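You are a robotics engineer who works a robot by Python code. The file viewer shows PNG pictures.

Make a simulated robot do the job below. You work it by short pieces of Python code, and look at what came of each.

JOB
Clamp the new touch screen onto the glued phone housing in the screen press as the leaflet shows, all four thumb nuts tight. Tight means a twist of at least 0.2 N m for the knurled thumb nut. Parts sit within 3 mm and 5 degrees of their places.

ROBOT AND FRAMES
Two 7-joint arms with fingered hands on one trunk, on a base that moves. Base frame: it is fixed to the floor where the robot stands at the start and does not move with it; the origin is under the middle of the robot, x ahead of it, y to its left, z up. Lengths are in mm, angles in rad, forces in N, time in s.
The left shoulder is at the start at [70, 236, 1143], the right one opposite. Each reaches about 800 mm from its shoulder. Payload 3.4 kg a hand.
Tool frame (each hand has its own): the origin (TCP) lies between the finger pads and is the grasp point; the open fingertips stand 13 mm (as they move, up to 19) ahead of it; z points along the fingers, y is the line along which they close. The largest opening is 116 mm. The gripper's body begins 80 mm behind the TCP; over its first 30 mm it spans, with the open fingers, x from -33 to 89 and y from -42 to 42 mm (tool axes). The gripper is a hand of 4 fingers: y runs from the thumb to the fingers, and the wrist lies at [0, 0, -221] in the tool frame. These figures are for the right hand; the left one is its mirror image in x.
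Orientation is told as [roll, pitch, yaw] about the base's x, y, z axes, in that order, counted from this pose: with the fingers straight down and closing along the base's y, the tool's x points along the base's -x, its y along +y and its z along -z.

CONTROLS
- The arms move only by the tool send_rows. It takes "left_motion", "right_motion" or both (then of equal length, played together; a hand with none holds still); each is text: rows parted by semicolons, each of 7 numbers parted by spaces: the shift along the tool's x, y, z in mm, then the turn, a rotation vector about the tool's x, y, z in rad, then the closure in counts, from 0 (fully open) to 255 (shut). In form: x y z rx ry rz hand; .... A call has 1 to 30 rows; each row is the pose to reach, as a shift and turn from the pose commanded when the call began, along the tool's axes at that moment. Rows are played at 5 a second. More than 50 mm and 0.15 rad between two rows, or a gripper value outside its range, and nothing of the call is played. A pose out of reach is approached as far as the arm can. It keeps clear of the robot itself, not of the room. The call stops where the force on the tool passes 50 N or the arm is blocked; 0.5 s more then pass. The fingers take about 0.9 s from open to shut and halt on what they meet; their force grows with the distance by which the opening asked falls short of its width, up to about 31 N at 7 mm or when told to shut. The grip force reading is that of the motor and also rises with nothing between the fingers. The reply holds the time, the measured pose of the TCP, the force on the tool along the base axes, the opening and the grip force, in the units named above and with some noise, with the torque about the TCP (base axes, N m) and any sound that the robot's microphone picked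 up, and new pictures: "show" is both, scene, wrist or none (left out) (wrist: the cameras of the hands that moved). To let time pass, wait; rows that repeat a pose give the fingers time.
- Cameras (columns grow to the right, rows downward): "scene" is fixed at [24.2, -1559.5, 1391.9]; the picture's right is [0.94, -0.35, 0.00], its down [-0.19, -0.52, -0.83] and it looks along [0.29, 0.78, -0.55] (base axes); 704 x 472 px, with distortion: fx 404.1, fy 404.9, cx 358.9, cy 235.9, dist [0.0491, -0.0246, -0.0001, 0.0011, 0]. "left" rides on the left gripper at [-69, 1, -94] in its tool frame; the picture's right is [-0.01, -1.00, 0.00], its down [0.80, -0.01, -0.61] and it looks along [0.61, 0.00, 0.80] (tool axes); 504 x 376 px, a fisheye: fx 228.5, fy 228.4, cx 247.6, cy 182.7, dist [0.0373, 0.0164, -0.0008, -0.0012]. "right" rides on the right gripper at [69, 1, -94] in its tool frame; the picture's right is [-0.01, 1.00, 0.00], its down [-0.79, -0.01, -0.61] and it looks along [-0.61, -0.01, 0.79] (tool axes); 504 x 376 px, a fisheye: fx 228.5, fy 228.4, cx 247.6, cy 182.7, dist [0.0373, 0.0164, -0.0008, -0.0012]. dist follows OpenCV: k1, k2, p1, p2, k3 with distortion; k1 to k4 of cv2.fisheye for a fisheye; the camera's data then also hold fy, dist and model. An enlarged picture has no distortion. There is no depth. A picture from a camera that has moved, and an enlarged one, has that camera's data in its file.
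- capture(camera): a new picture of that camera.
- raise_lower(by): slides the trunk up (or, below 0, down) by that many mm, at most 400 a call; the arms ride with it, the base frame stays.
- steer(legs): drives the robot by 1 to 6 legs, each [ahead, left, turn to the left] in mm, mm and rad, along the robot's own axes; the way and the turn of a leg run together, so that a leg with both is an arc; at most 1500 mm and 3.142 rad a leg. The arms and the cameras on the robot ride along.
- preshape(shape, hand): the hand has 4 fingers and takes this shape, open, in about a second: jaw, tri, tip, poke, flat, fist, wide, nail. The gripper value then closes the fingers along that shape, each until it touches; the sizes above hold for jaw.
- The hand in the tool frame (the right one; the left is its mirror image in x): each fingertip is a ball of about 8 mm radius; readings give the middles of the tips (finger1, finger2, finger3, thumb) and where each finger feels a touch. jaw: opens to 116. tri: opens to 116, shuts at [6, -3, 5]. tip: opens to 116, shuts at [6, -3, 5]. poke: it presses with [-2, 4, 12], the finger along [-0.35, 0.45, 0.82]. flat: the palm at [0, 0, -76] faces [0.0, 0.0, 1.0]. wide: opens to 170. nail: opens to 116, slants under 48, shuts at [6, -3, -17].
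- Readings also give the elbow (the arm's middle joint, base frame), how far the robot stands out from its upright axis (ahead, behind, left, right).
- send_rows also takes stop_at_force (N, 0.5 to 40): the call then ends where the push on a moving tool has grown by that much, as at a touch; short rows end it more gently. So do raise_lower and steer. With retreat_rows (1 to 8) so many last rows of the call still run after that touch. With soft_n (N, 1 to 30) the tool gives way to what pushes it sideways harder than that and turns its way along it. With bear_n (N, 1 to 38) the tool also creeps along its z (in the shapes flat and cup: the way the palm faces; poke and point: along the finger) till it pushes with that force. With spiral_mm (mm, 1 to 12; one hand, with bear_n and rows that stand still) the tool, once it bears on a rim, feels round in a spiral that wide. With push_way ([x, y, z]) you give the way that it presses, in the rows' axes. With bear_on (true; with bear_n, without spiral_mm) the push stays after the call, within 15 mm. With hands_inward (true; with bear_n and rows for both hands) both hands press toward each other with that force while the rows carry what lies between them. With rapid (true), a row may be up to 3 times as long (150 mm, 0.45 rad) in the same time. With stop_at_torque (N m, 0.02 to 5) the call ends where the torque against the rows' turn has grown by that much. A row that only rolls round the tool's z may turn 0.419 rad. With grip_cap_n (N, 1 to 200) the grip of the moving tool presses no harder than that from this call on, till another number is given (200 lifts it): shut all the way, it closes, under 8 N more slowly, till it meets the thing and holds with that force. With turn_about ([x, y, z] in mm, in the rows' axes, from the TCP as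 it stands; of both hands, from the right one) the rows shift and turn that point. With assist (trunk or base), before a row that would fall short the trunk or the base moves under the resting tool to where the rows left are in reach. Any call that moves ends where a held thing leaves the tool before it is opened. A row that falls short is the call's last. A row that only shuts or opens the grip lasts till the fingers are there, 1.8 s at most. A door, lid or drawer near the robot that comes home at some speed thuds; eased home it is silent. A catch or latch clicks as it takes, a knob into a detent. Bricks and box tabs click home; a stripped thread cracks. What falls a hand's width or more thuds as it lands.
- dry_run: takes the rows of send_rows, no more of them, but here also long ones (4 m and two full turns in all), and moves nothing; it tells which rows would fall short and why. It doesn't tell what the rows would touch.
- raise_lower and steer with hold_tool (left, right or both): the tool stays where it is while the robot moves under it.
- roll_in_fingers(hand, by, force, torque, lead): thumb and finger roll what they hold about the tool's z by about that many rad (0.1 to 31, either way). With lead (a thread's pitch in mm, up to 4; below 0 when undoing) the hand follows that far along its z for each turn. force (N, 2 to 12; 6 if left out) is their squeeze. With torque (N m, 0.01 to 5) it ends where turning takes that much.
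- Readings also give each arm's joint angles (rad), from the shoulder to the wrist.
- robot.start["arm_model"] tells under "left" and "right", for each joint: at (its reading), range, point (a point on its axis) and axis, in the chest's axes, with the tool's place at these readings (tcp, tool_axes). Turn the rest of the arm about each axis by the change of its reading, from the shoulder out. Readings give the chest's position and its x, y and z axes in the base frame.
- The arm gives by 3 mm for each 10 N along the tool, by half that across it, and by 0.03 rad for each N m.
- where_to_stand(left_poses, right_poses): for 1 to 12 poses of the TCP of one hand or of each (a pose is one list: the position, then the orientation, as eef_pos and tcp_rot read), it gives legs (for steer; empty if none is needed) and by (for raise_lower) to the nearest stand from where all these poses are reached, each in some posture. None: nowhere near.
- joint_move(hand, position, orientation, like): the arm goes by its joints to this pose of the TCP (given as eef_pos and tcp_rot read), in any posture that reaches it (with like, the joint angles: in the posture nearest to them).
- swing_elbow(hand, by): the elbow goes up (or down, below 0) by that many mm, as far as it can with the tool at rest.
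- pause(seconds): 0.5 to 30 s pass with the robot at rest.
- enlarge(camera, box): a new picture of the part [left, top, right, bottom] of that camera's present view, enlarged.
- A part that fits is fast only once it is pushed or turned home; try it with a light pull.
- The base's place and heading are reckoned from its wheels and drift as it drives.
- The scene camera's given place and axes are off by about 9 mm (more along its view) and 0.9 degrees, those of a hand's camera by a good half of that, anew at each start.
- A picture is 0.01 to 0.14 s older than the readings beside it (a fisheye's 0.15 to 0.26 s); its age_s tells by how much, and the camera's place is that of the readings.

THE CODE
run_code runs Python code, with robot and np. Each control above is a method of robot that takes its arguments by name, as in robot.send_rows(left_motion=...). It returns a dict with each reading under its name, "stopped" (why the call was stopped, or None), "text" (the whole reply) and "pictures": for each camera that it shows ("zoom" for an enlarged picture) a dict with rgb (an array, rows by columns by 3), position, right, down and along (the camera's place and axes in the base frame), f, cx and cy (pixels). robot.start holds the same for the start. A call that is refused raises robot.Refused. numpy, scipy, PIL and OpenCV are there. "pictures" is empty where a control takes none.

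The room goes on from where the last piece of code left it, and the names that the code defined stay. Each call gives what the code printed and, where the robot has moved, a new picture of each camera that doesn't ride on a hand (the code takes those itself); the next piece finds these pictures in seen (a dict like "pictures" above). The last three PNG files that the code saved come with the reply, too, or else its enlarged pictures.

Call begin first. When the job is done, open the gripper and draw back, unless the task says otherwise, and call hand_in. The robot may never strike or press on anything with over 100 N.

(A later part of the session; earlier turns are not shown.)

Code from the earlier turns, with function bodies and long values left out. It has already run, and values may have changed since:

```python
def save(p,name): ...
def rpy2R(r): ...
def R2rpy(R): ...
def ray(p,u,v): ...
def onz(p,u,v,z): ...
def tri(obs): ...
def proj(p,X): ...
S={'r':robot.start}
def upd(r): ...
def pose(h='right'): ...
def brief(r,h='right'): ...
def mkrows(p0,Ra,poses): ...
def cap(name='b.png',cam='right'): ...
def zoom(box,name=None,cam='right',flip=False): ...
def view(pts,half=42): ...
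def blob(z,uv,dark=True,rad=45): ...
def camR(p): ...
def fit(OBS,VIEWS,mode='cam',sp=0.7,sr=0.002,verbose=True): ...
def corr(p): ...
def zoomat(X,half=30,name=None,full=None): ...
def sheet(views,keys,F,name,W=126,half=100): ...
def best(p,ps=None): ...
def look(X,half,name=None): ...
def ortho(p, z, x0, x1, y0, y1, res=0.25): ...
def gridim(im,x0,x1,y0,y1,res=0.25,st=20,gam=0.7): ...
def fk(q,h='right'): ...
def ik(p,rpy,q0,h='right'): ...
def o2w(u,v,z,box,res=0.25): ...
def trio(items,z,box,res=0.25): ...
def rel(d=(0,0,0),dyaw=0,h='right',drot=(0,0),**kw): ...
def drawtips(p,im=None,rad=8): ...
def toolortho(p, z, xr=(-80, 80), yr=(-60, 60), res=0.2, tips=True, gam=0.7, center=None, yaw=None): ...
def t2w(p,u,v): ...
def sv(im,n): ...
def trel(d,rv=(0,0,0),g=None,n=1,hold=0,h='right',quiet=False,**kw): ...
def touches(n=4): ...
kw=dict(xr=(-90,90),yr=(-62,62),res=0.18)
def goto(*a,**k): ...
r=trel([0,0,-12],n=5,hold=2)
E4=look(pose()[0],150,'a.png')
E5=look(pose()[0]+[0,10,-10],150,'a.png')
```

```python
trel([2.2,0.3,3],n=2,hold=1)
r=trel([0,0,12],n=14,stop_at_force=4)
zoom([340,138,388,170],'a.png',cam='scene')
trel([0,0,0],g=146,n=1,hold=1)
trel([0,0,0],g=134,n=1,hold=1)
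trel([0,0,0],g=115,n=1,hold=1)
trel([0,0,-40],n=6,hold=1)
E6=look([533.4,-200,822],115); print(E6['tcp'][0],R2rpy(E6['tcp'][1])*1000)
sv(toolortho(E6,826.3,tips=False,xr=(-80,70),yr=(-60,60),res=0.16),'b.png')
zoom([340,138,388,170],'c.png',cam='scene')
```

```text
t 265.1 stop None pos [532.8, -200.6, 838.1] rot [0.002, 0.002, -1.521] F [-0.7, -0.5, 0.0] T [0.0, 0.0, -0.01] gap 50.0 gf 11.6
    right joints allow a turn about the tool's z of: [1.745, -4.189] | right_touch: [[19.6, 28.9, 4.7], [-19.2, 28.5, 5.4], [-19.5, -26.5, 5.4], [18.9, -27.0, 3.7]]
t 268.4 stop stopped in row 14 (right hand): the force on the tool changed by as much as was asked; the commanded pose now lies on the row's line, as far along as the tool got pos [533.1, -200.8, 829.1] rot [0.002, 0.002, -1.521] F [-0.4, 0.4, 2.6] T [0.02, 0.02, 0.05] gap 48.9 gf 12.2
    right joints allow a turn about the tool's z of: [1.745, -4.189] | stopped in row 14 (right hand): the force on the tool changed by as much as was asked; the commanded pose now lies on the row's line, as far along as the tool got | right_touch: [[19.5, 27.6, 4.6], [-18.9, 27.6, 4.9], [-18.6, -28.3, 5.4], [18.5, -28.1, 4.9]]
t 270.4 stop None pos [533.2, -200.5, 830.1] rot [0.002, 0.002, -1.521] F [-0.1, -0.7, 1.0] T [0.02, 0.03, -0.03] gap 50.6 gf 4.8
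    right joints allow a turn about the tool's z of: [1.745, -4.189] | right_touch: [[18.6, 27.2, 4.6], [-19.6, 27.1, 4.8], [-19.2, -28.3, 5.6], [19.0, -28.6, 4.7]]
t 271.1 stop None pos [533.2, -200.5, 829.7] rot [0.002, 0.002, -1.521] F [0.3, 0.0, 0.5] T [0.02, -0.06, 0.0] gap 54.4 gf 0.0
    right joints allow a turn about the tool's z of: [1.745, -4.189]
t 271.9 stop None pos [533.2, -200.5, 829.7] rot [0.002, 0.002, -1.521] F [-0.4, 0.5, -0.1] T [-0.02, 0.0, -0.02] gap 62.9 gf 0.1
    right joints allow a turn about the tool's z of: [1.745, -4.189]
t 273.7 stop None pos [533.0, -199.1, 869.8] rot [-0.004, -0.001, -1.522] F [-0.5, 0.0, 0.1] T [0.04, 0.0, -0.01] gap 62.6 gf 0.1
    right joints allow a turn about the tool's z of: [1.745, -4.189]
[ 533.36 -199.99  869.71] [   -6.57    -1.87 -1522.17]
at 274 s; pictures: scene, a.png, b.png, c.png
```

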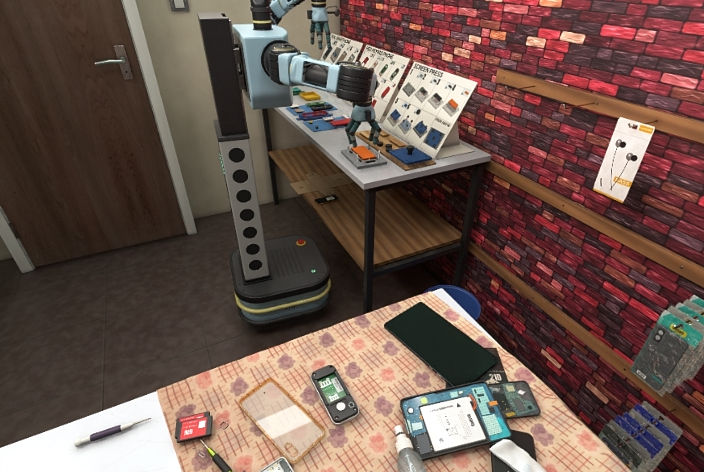

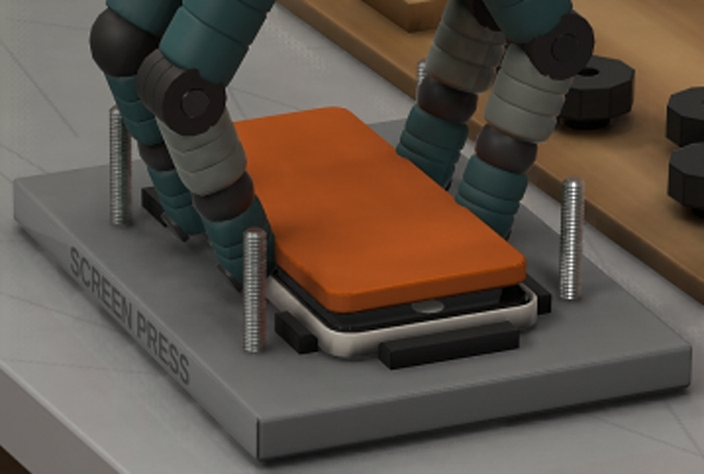

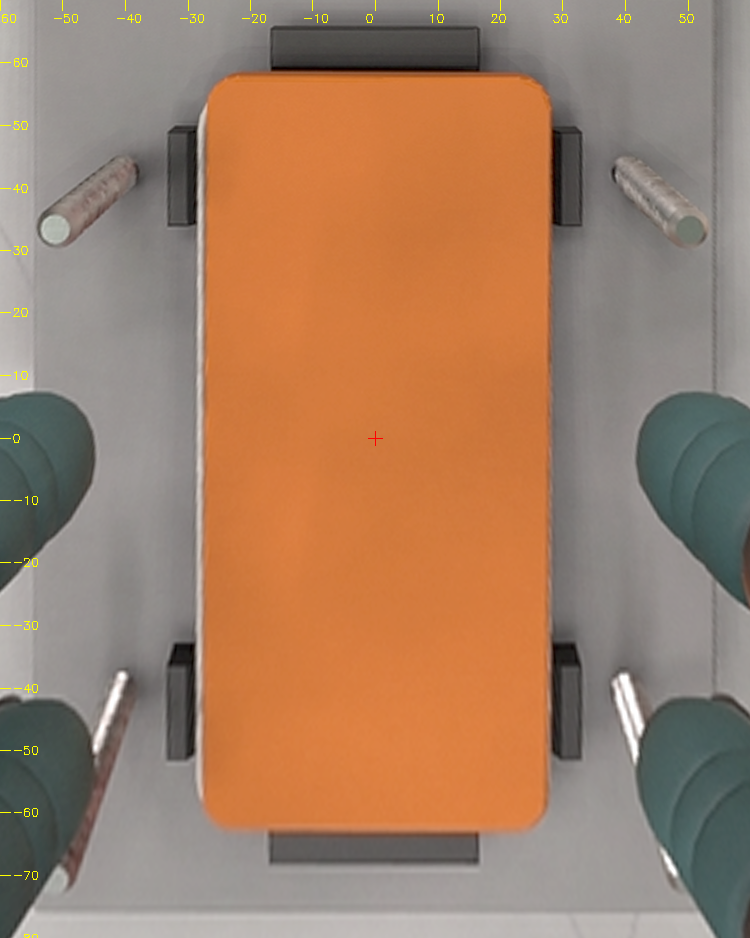

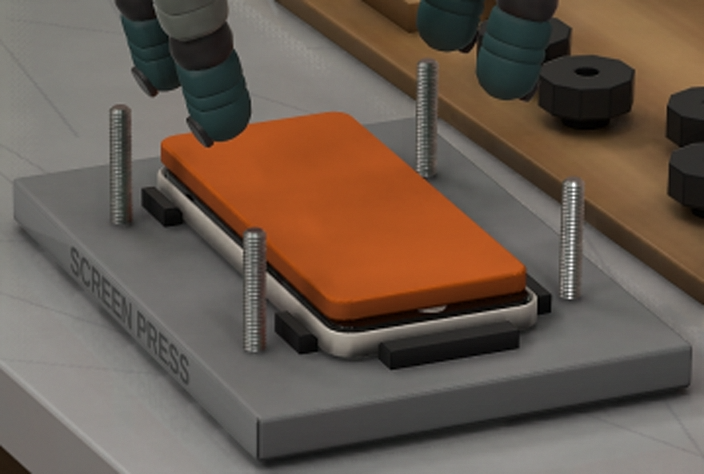

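```python
def endview(sgn,name,z=895):
    c=np.array([533.3,-206,0])+sgn*62*np.array([-0.049,1,0]); c[2]=z
    goto(c-78.5*np.array([-0.049,1,0]),[0,0.002,-1.521],hold=1,quiet=True)
    c[2]=823; p=look(c,48)
    sv(toolortho(p,824,tips=False,xr=(55,100),yr=(-40,40),res=0.1),name); return p
goto([533,-200,895],None,quiet=True)
endview(1,'a.png'); endview(-1,'b.png')
```

```text
at 278 s; pictures: scene, a.png, b.png
```

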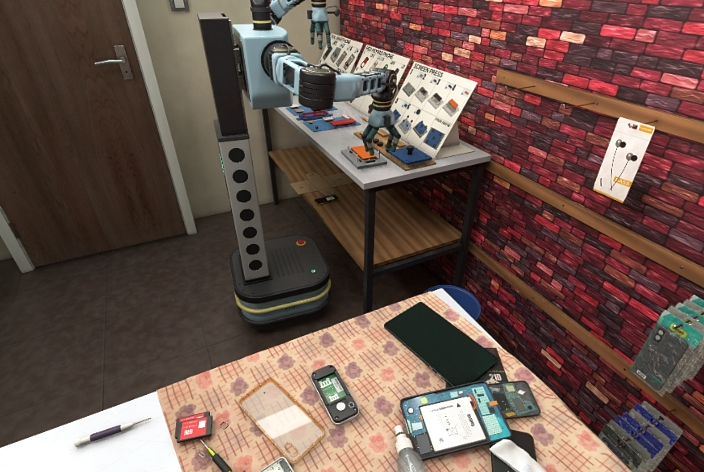

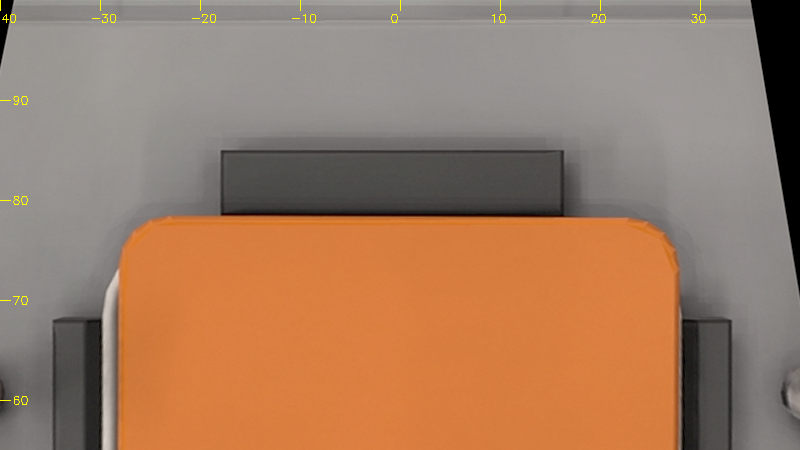

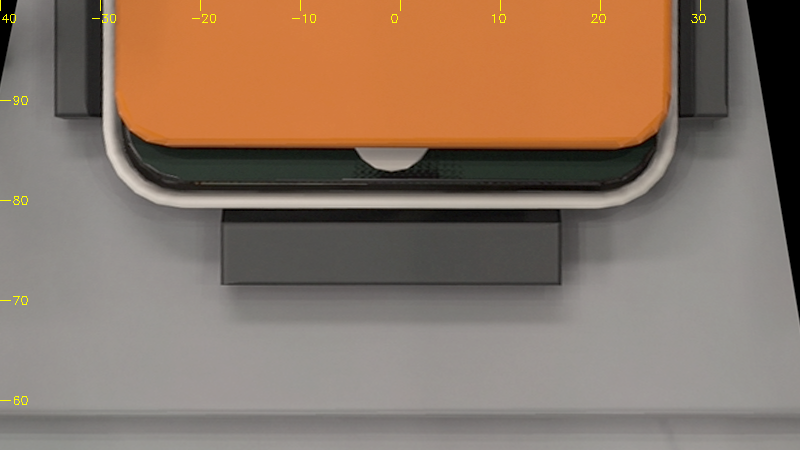

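```python
ux=np.array([-0.049,1,0]); C0=np.array([533.3,-206,0])
goto(C0+95*ux+[0,0,880],[0,0.002,-1.521],g=228,hold=1)
goto(C0+95*ux+[0,0,840],[0,0.002,-1.521],step=8,hold=1)
trel([0,0,5.3],n=5,hold=1,stop_at_force=1.8)
D9=look(pose()[0]+[0,-35,-10],70,'a.png'); print(D9['tcp'][0],R2rpy(D9['tcp'][1])*1000)
sv(toolortho(D9,826.5,xr=(-60,10),yr=(-45,45),res=0.12),'b.png')
zoom([340,138,388,170],'c.png',cam='scene')
```

```text
t 280.4 stop None pos [527.7, -110.5, 882.0] rot [0.001, 0.002, -1.522] F [-0.5, 0.4, 1.1] T [-0.01, 0.0, 0.0] gap 13.0 gf 0.1
    right joints allow a turn about the tool's z of: [1.571, -4.363]
t 282.1 stop None pos [529.2, -111.3, 841.4] rot [-0.001, 0.004, -1.522] F [0.9, -0.6, 0.3] T [0.01, -0.04, -0.02] gap 13.0 gf 0.0
    right joints allow a turn about the tool's z of: [1.571, -4.363]
t 283.5 stop None pos [529.0, -111.8, 835.1] rot [0.001, 0.004, -1.522] F [1.5, -0.2, -0.4] T [0.0, 0.0, 0.0] gap 13.0 gf 0.1
    right joints allow a turn about the tool's z of: [1.571, -4.363]
[ 529.77 -111.65  835.05] [    1.19     3.56 -1521.5 ]
at 284 s; pictures: scene, a.png, b.png, c.png
```

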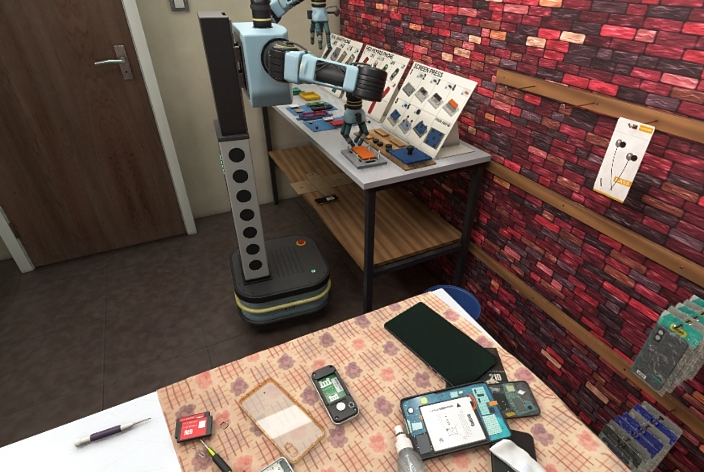

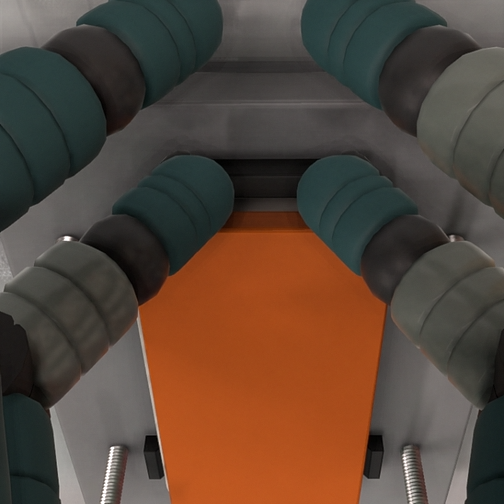

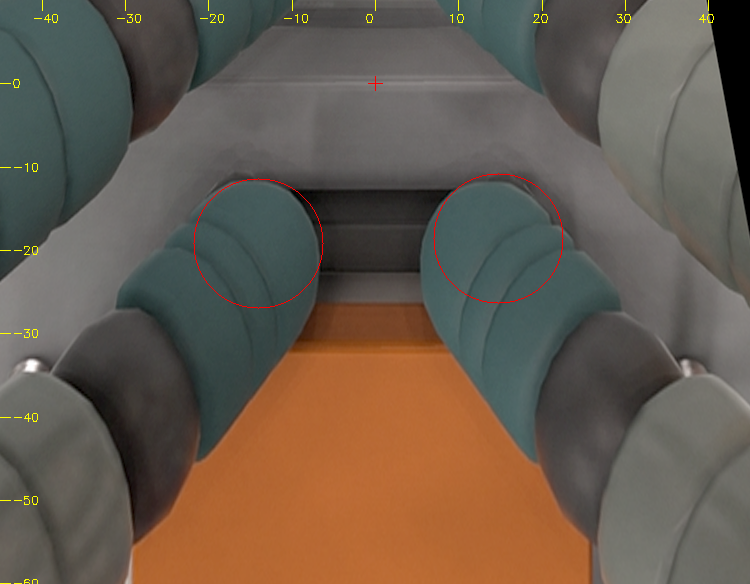

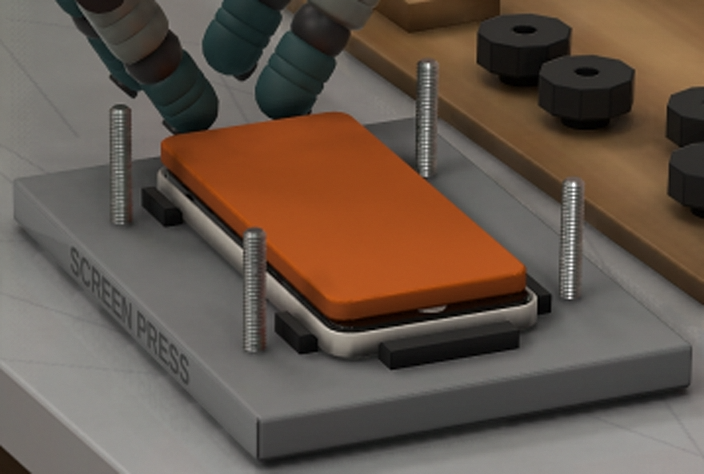

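```python
trel([-6.8,0,0],n=10,hold=2,stop_at_force=3)
zoom([340,138,388,170],'c.png',cam='scene')
trel([3,0,0],n=2); trel([0,0,-55],n=5)
endview(1,'a.png'); endview(-1,'b.png')
```

```text
t 286.5 stop None pos [529.1, -118.7, 834.7] rot [0.001, 0.004, -1.522] F [-0.8, -0.1, 0.2] T [0.0, 0.01, -0.01] gap 13.0 gf 0.1
    right joints allow a turn about the tool's z of: [1.571, -4.363]
t 287.4 stop None pos [529.9, -115.8, 834.7] rot [0.001, 0.004, -1.522] F [0.0, -0.3, 0.7] T [-0.03, -0.02, 0.02] gap 13.0 gf 0.2
    right joints allow a turn about the tool's z of: [1.571, -4.363]
t 288.9 stop None pos [528.9, -116.2, 889.4] rot [0.001, 0.004, -1.522] F [-0.2, 0.2, 0.2] T [0.01, -0.01, 0.03] gap 13.0 gf 0.0
    right joints allow a turn about the tool's z of: [1.571, -4.363]
at 293 s; pictures: scene, c.png, a.png, b.png
```

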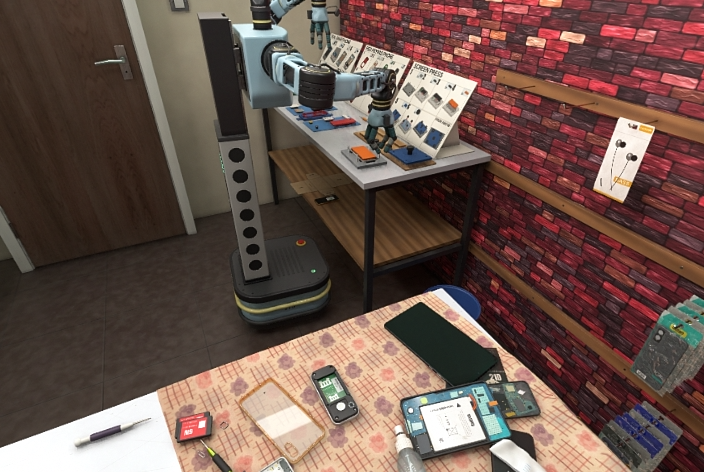

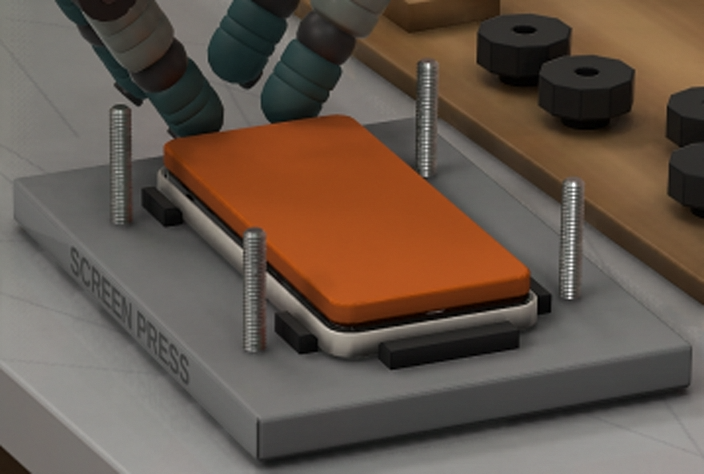

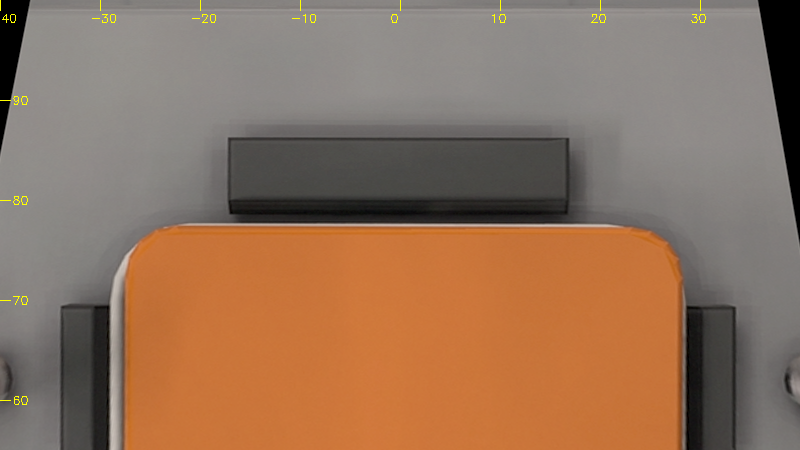

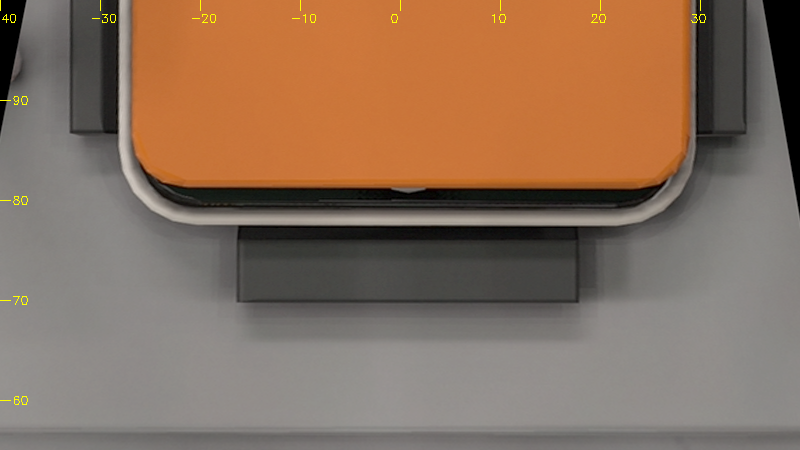

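```python
goto(C0+93*ux+[0,0,880],[0,0.002,-1.521],g=228,hold=1)
goto(C0+93*ux+[0,0,840],[0,0.002,-1.521],step=8,hold=1)
trel([0,0,5.3],n=5,hold=1,stop_at_force=1.8)
D9=look(pose()[0]+[0,-35,-10],70); print(D9['tcp'][0],R2rpy(D9['tcp'][1])*1000)
sv(toolortho(D9,D9['tcp'][0][2]-8.55,xr=(-60,10),yr=(-45,45),res=0.12),'b.png')
```

```text
t 295.1 stop None pos [529.5, -112.6, 882.2] rot [0.002, 0.001, -1.521] F [-0.7, 0.4, 0.4] T [0.02, 0.04, 0.01] gap 13.0 gf 0.0
    right joints allow a turn about the tool's z of: [1.571, -4.363]
t 296.8 stop None pos [529.2, -112.9, 841.0] rot [0.001, 0.003, -1.521] F [-0.9, 0.1, 0.2] T [0.04, 0.0, 0.01] gap 13.0 gf 0.1
    right joints allow a turn about the tool's z of: [1.571, -4.363]
t 298.2 stop None pos [529.5, -113.4, 834.1] rot [0.001, 0.003, -1.521] F [-0.1, 0.5, -0.5] T [0.01, 0.01, 0.01] gap 13.0 gf 0.1
    right joints allow a turn about the tool's z of: [1.571, -4.363]
[ 529.5  -114.05  834.79] [    0.75     2.88 -1521.32]
at 299 s; pictures: scene, b.png
```

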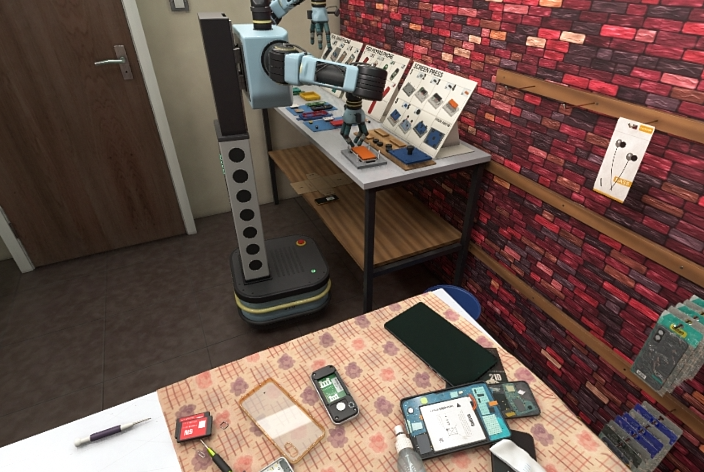

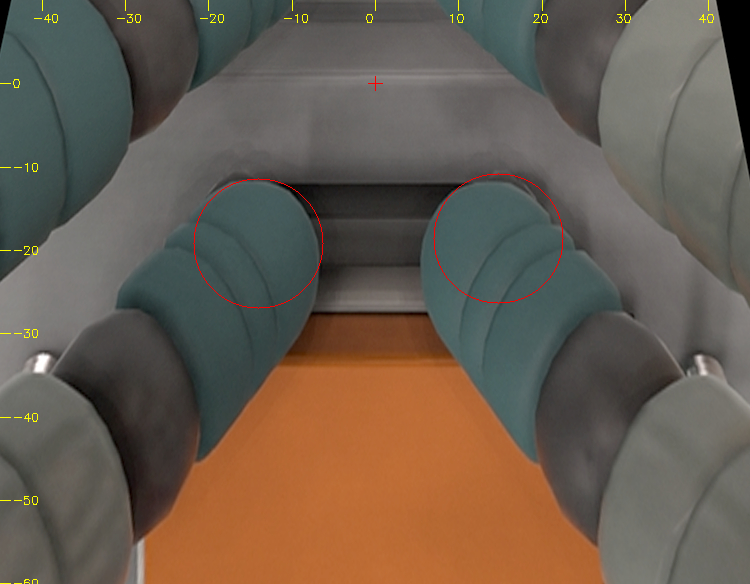

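```python
trel([-6.8,0,0],n=10,hold=2,stop_at_force=3)
zoom([340,138,388,170],'c.png',cam='scene')
trel([3,0,0],n=2); trel([0,0,-55],n=5)
endview(1,'a.png'); endview(-1,'b.png')
```

```text
t 301.2 stop None pos [530.0, -119.7, 832.6] rot [0.002, 0.003, -1.521] F [0.9, 0.6, 0.4] T [0.01, -0.01, 0.0] gap 13.0 gf 0.0
    right joints allow a turn about the tool's z of: [1.571, -4.363]
t 302.4 stop None pos [529.4, -117.6, 833.6] rot [0.002, 0.003, -1.521] F [-0.1, -0.5, 0.1] T [0.0, 0.0, -0.04] gap 13.0 gf 0.0
    right joints allow a turn about the tool's z of: [1.571, -4.363]
t 303.9 stop None pos [530.2, -117.4, 890.7] rot [0.002, 0.003, -1.521] F [0.1, 0.2, -0.1] T [0.03, -0.02, -0.01] gap 13.0 gf 0.0
    right joints allow a turn about the tool's z of: [1.571, -4.363]
at 308 s; pictures: scene, c.png, a.png, b.png
```

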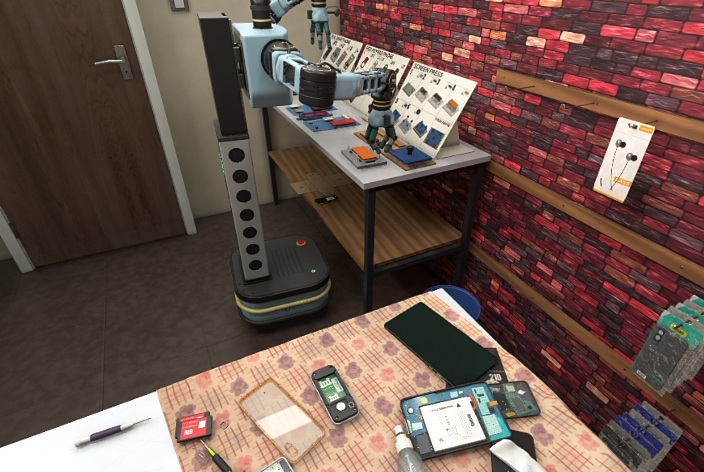

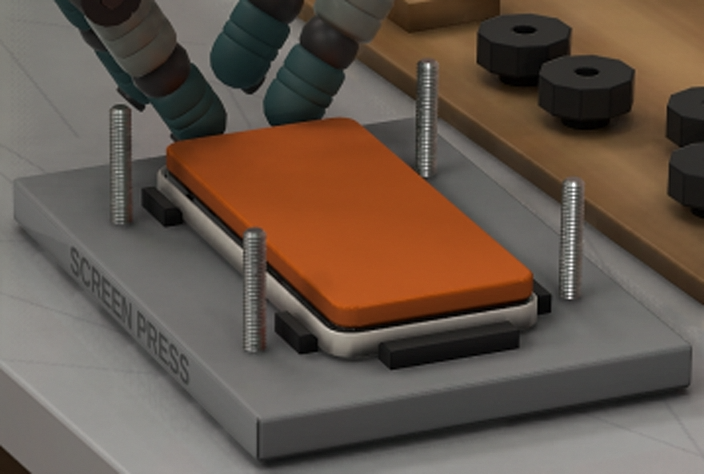

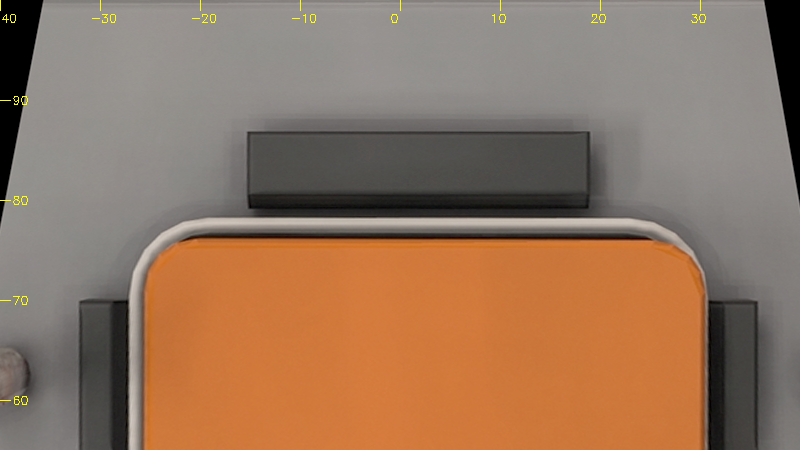

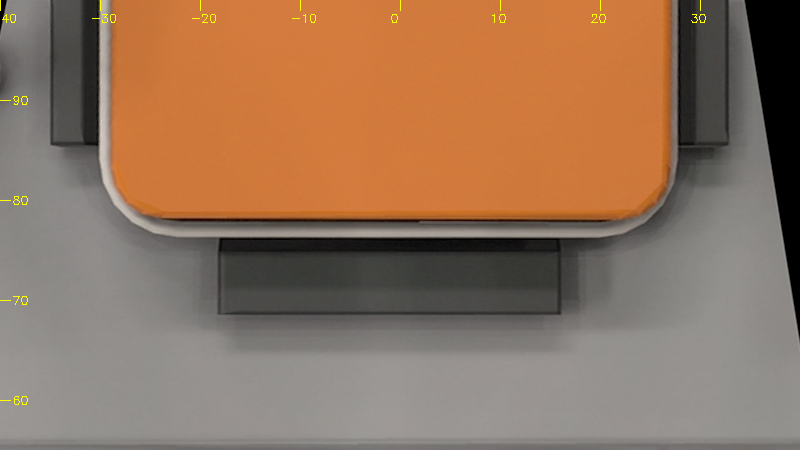

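```python
goto([600,-290,915],None,g=0)
goto([695,-274.5,905],[0,0.002,-1.461],step=20)
goto([695,-274.5,870],[0,0.002,-1.461],step=10,hold=1)
K1=look([695,-270,824],150,'a.png'); print(K1['tcp'][0],R2rpy(K1['tcp'][1])*1000)
sv(toolortho(K1,823.3,xr=(-90,90),yr=(-85,85),res=0.2),'b.png')
zoom([375,125,445,175],'c.png',cam='scene')
```

```text
t 309.7 stop None pos [598.3, -289.2, 915.5] rot [0.001, 0.003, -1.522] F [-0.4, -1.3, 0.2] T [0.0, 0.02, 0.03] gap 115.6 gf 0.0
    right joints allow a turn about the tool's z of: [2.094, -3.665]
t 311.3 stop None pos [696.3, -274.9, 905.5] rot [-0.004, 0.0, -1.466] F [-0.7, 0.5, -0.7] T [0.0, -0.01, -0.02] gap 115.6 gf 0.1
    right joints allow a turn about the tool's z of: [2.443, -3.491]
t 312.6 stop None pos [694.6, -275.2, 869.8] rot [0.0, 0.007, -1.457] F [0.3, 0.9, -0.5] T [0.01, -0.02, -0.01] gap 115.6 gf 0.1
    right joints allow a turn about the tool's z of: [2.443, -3.491]
[ 694.81 -275.51  869.53] [   -0.35     6.21 -1456.39]
at 313 s; pictures: scene, a.png, b.png, c.png
```

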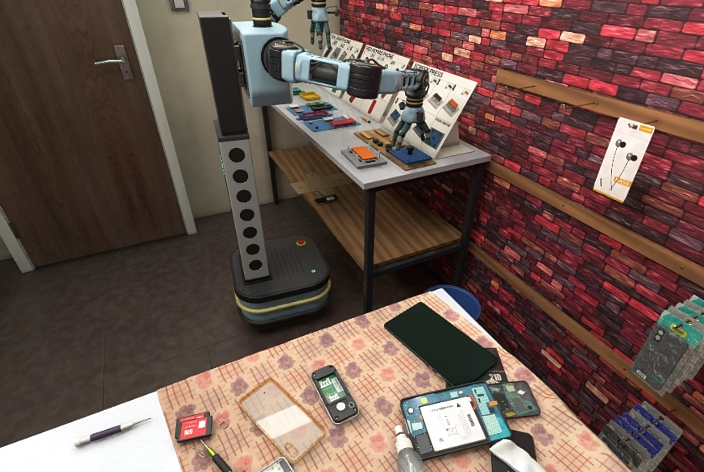

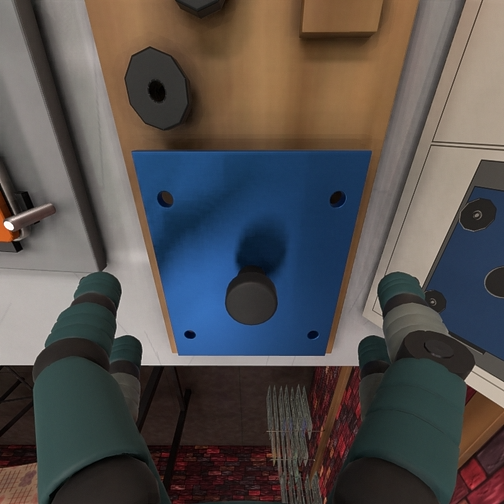

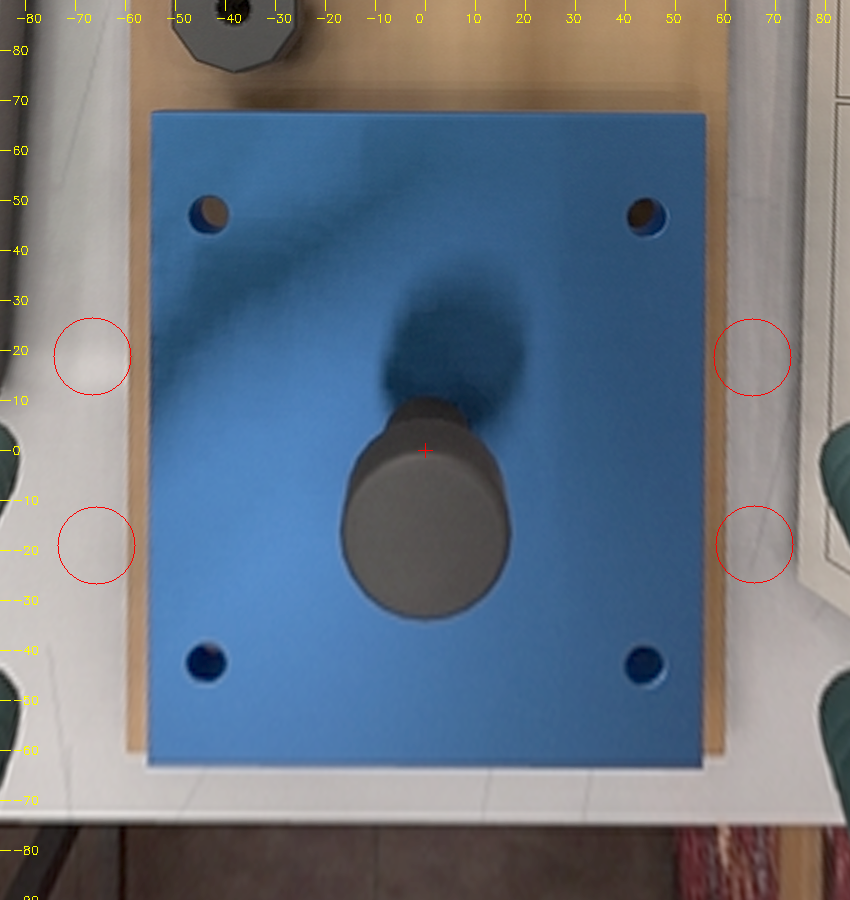

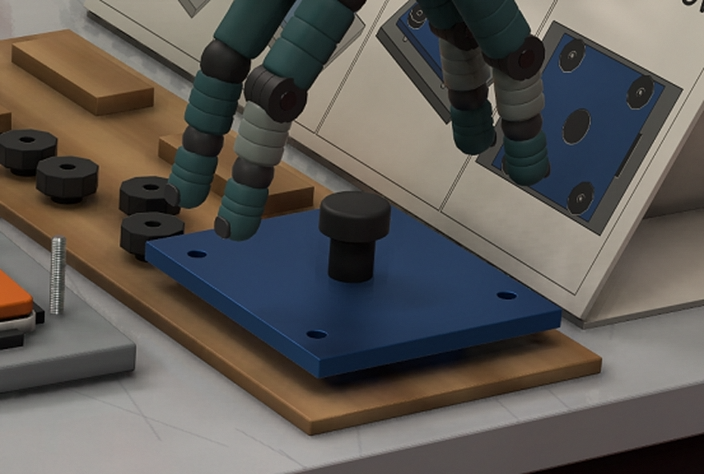

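```python
O,ex,ey=K1['O'][:3]
rel(2.2*ex+0.3*ey+[0,0,-30],dyaw=-0.005,drot=(0,-0.003),step=8,hold=2)
K2=look([695,-265,824],150,'a.png'); print(K2['tcp'][0],R2rpy(K2['tcp'][1])*1000)
sv(toolortho(K2,823.3,xr=(-90,90),yr=(-85,85),res=0.2),'b.png')
```

```text
t 314.7 stop None pos [693.7, -273.0, 839.9] rot [0.0, 0.007, -1.458] F [0.5, -0.1, -0.1] T [-0.01, -0.02, 0.01] gap 115.6 gf 0.0
    right joints allow a turn about the tool's z of: [2.443, -3.491]
[ 694.84 -273.56  840.28] [   -0.07     6.58 -1456.31]
at 315 s; pictures: scene, a.png, b.png
```

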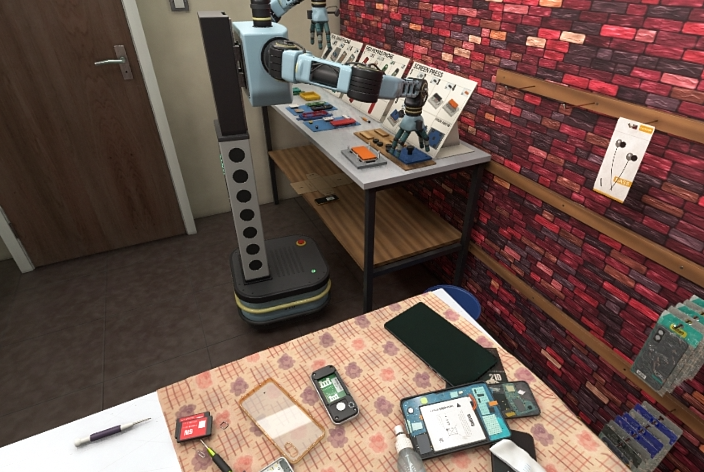

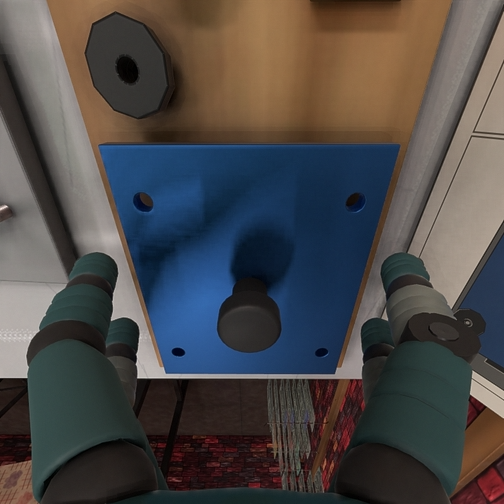

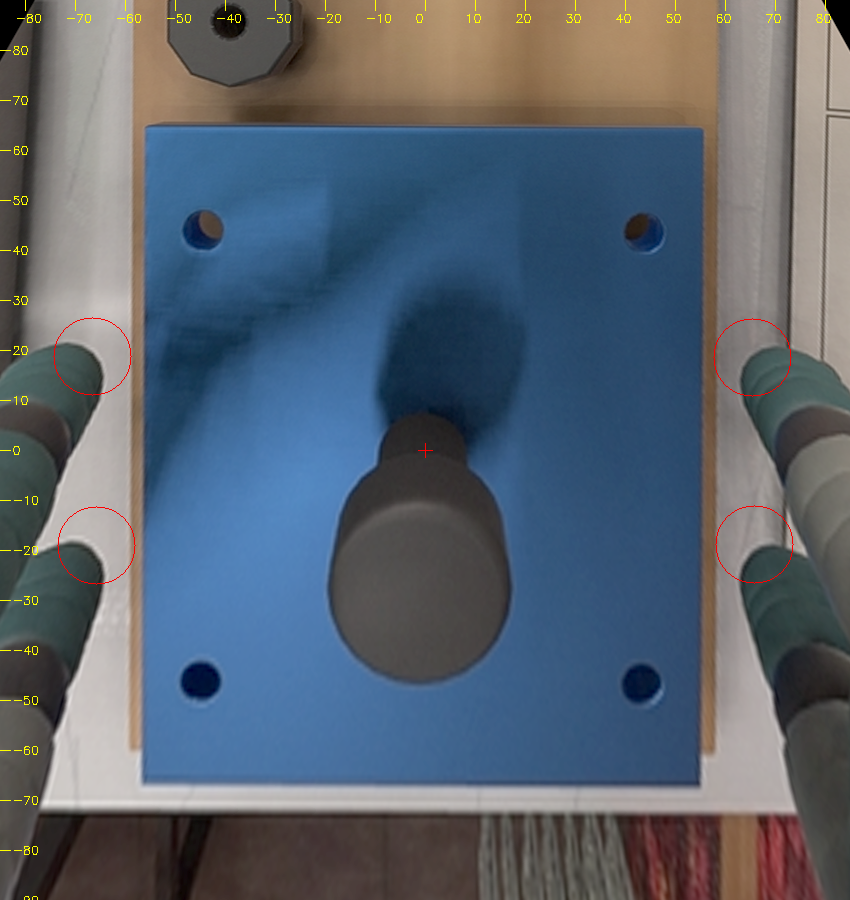

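```python
trel([-0.6,-0.4,15.8],n=10,hold=2,stop_at_force=3)
trel([0,0,0],g=12,n=1,hold=1,grip_cap_n=25)
r=trel([0,0,0],g=50,n=1,hold=3,grip_cap_n=25); print(r['right_fingertips'])
r=trel([0,0,-5],n=4,hold=3)
K3=look(pose()[0]+[0,10,0],160,'a.png'); print(K3['tcp'][0],R2rpy(K3['tcp'][1])*1000)
sv(toolortho(K3,K3['tcp'][0][2]-1,xr=(-90,90),yr=(-85,85),res=0.2),'b.png')
zoom([375,125,445,175],'c.png',cam='scene')
```

```text
t 317.8 stop None pos [695.5, -273.2, 823.7] rot [0.0, 0.007, -1.457] F [-0.1, 0.0, -0.8] T [0.01, 0.01, 0.01] gap 115.6 gf 0.1
    right joints allow a turn about the tool's z of: [2.443, -3.491]
t 319.3 stop None pos [694.2, -274.1, 824.3] rot [0.002, 0.007, -1.458] F [1.4, 0.3, 2.5] T [0.04, 0.01, -0.03] gap 114.4 gf 16.7
    right joints allow a turn about the tool's z of: [2.443, -3.491] | right_touch: [[18.5, 56.4, 1.1], [-19.2, 55.3, 0.9], [-19.4, -55.9, 0.1], [19.3, -56.3, 0.9]]
t 320.3 stop None pos [694.2, -274.1, 824.4] rot [0.002, 0.007, -1.458] F [0.5, -0.7, 3.4] T [0.0, 0.0, 0.0] gap 114.3 gf 25.5
    right joints allow a turn about the tool's z of: [2.443, -3.491] | right_touch: [[18.9, 56.0, 1.4], [-19.1, 56.7, 1.1], [-19.0, -56.1, 1.1], [18.6, -55.8, 0.8]]
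[[19.0, 61.9, 6.5], [-19.3, 62.0, 6.0], [-19.0, -61.5, 6.4], [19.1, -61.1, 6.0]]
t 321.8 stop None pos [694.9, -272.9, 828.0] rot [0.0, 0.007, -1.458] F [0.1, 0.5, -3.4] T [0.01, -0.01, -0.01] gap 114.3 gf 24.8
    right joints allow a turn about the tool's z of: [2.443, -3.491] | right_touch: [[18.8, 55.7, 2.7], [-18.8, 55.7, 1.3], [-18.8, -55.9, 1.8], [18.6, -56.5, 1.8]]
[ 695.06 -273.56  827.95] [   -0.87     7.86 -1456.61]
at 322 s; pictures: scene, a.png, b.png, c.png
```

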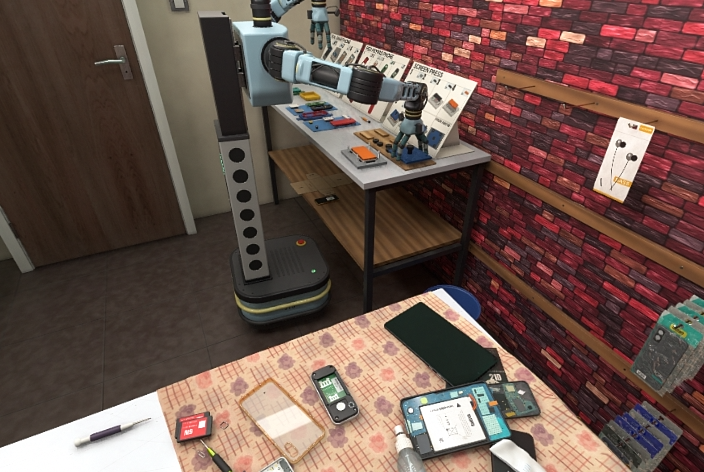

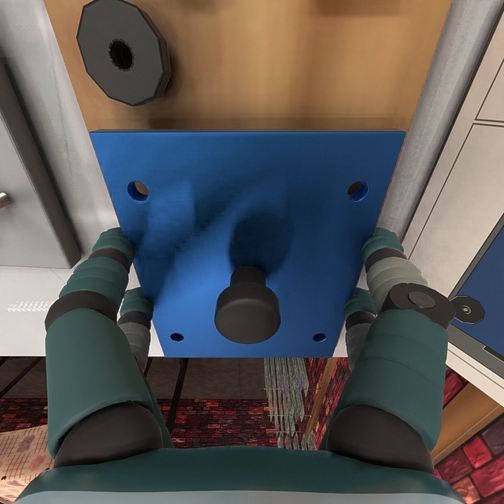

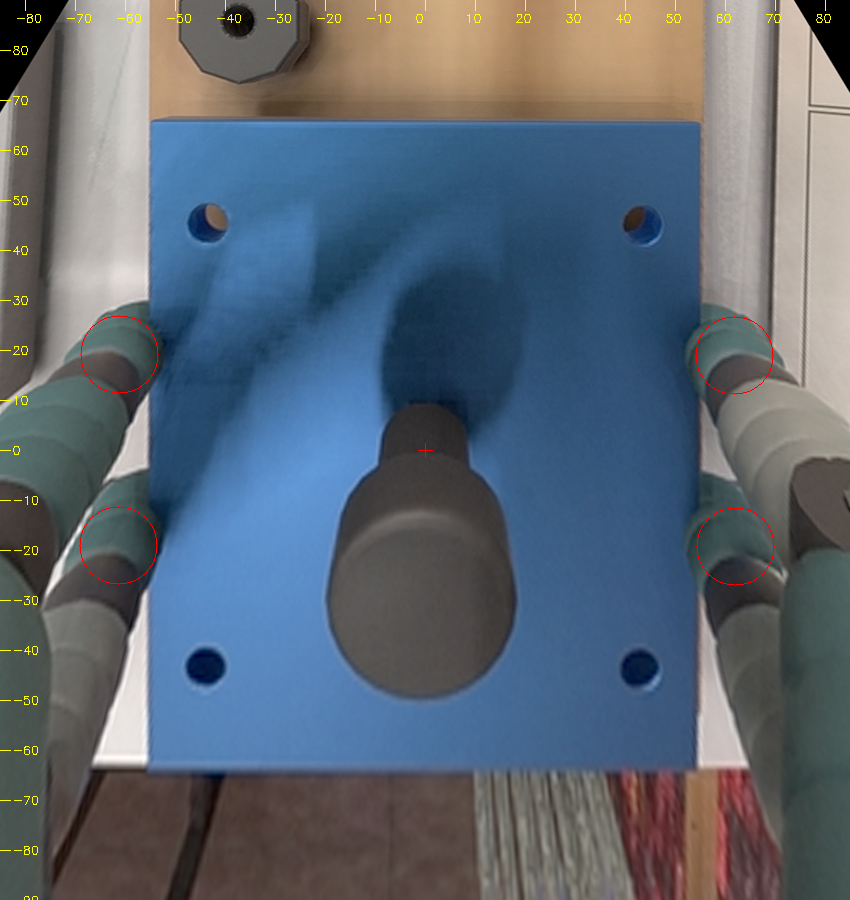

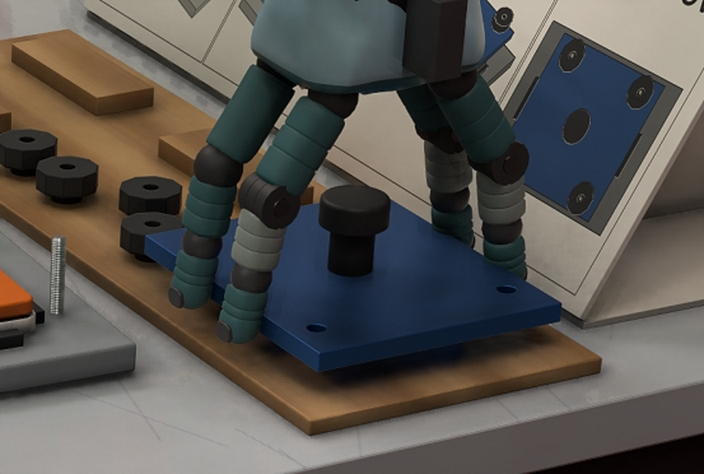

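```python
trel([0,0,-3],n=2,hold=1)
for i in range(2):
    upd(robot.pause(seconds=3)); brief(S['r'])
for d in (4,-4,4,-4): trel([0,d*0.5,0],n=1,quiet=True)
brief(S['r'])
K4=look(pose()[0]+[0,10,0],160); print(K4['tcp'][0],R2rpy(K4['tcp'][1])*1000)
sv(toolortho(K4,K4['tcp'][0][2]-1,xr=(-90,90),yr=(-85,85),res=0.2),'b.png')
```

```text
t 323.6 stop None pos [694.7, -272.9, 831.7] rot [0.0, 0.007, -1.457] F [0.5, -1.3, -3.2] T [0.04, 0.02, 0.01] gap 114.3 gf 25.0
    right joints allow a turn about the tool's z of: [2.443, -3.491] | right_touch: [[19.5, 55.9, 1.9], [-19.2, 55.8, 0.2], [-19.2, -55.5, 1.2], [18.7, -56.5, 1.8]]
t 326.6 stop None pos [694.7, -273.0, 831.9] rot [0.0, 0.007, -1.457] F [0.1, -0.2, -2.5] T [-0.01, 0.01, 0.01] gap 114.3 gf 25.3
    right_touch: [[18.8, 56.5, 1.5], [-18.8, 56.1, 0.8], [-18.9, -56.1, 2.0], [18.7, -55.9, 2.2]]
t 329.6 stop None pos [694.7, -273.0, 831.9] rot [0.0, 0.007, -1.457] F [0.7, 0.3, -3.6] T [-0.03, 0.02, 0.03] gap 114.3 gf 25.4
    right_touch: [[19.5, 56.3, 3.0], [-18.9, 56.4, 1.0], [-18.6, -55.9, 1.2], [19.4, -56.3, 2.6]]
t 332.0 stop None pos [695.3, -272.5, 832.3] rot [0.0, 0.007, -1.457] F [0.4, -0.5, -3.3] T [0.0, 0.0, 0.0] gap 114.3 gf 24.9
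    right joints allow a turn about the tool's z of: [2.443, -3.491] | right_touch: [[18.6, 55.9, 1.5], [-18.6, 56.1, 1.0], [-19.2, -56.2, 0.7], [18.9, -56.5, 2.0]]
[ 695.74 -272.98  832.34] [   -0.61     7.4  -1456.1 ]
at 332 s; pictures: scene, b.png
```

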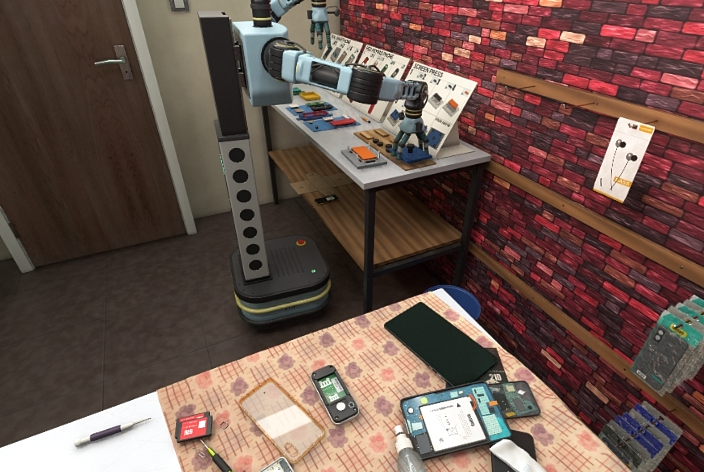

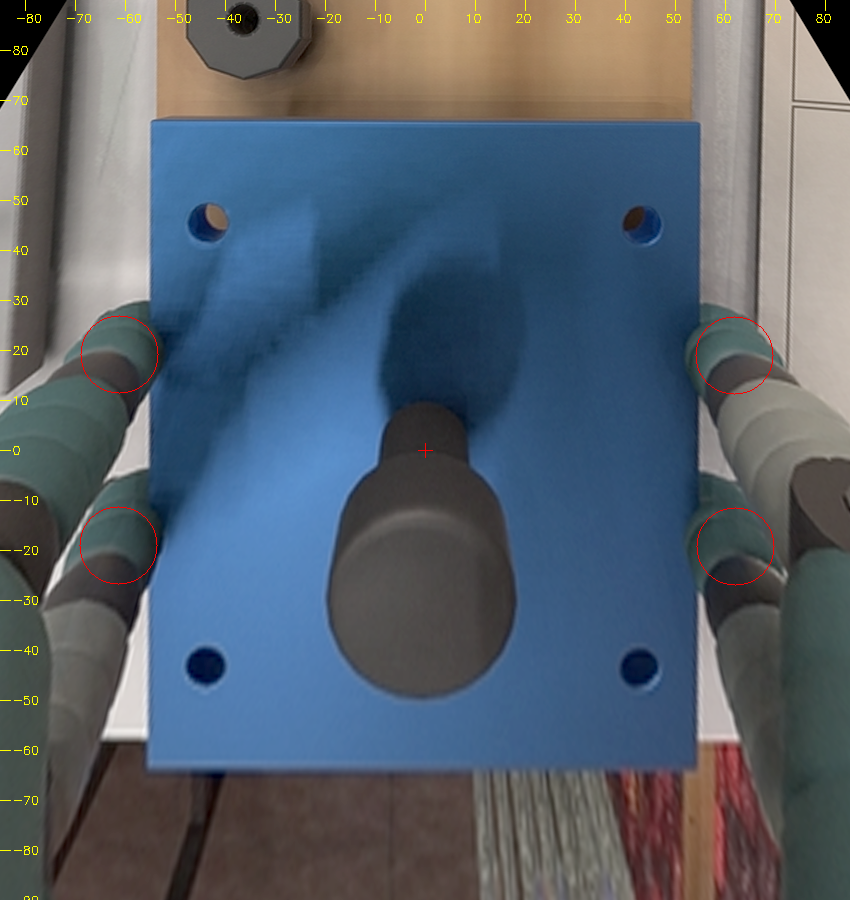

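```python
trel([0,0,-38],n=8)
goto(C0-32*ux+[0,0,870],[0,0.006,-1.517],step=10)
goto(C0-32*ux+[0,0,862],[0,0.006,-1.517],step=4,hold=2)
K5=look(pose()[0]+[0,45,-10],150,'a.png'); print(K5['tcp'][0],R2rpy(K5['tcp'][1])*1000)
kw3=dict(xr=(20,125),yr=(-70,70),res=0.15)
sv(toolortho(K5,K5['tcp'][0][2]-2,**kw3),'b.png');sv(toolortho(K5,845.5,**kw3),'c.png')
```

```text
t 334.5 stop None pos [694.1, -275.0, 869.9] rot [0.0, 0.007, -1.458] F [-0.4, -0.7, -3.5] T [-0.03, 0.01, -0.06] gap 114.3 gf 24.4
    right joints allow a turn about the tool's z of: [2.443, -3.491] | right_touch: [[19.7, 56.0, 2.0], [-18.7, 56.5, 2.3], [-19.7, -55.5, 1.9], [18.2, -56.6, 1.9]]
t 338.5 stop None pos [535.5, -237.3, 869.1] rot [-0.002, -0.002, -1.521] F [0.6, 0.3, -3.7] T [0.0, -0.01, 0.04] gap 114.2 gf 25.2
    right joints allow a turn about the tool's z of: [1.92, -4.014] | right_touch: [[18.8, 56.4, 3.3], [-18.9, 56.1, 2.0], [-19.5, -56.1, 1.3], [19.7, -55.6, 3.2]]
t 339.3 stop None pos [534.3, -237.9, 864.3] rot [0.0, 0.008, -1.514] F [-1.0, -0.1, -3.4] T [0.0, 0.0, 0.01] gap 114.2 gf 24.9
    right joints allow a turn about the tool's z of: [1.92, -4.014] | right_touch: [[18.1, 56.4, 2.7], [-19.1, 56.2, 2.6], [-19.5, -55.7, 2.0], [19.6, -56.3, 3.2]]
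[ 535.4  -238.24  863.64] [   -0.04     7.61 -1512.74]
at 340 s; pictures: scene, a.png, b.png, c.png
```

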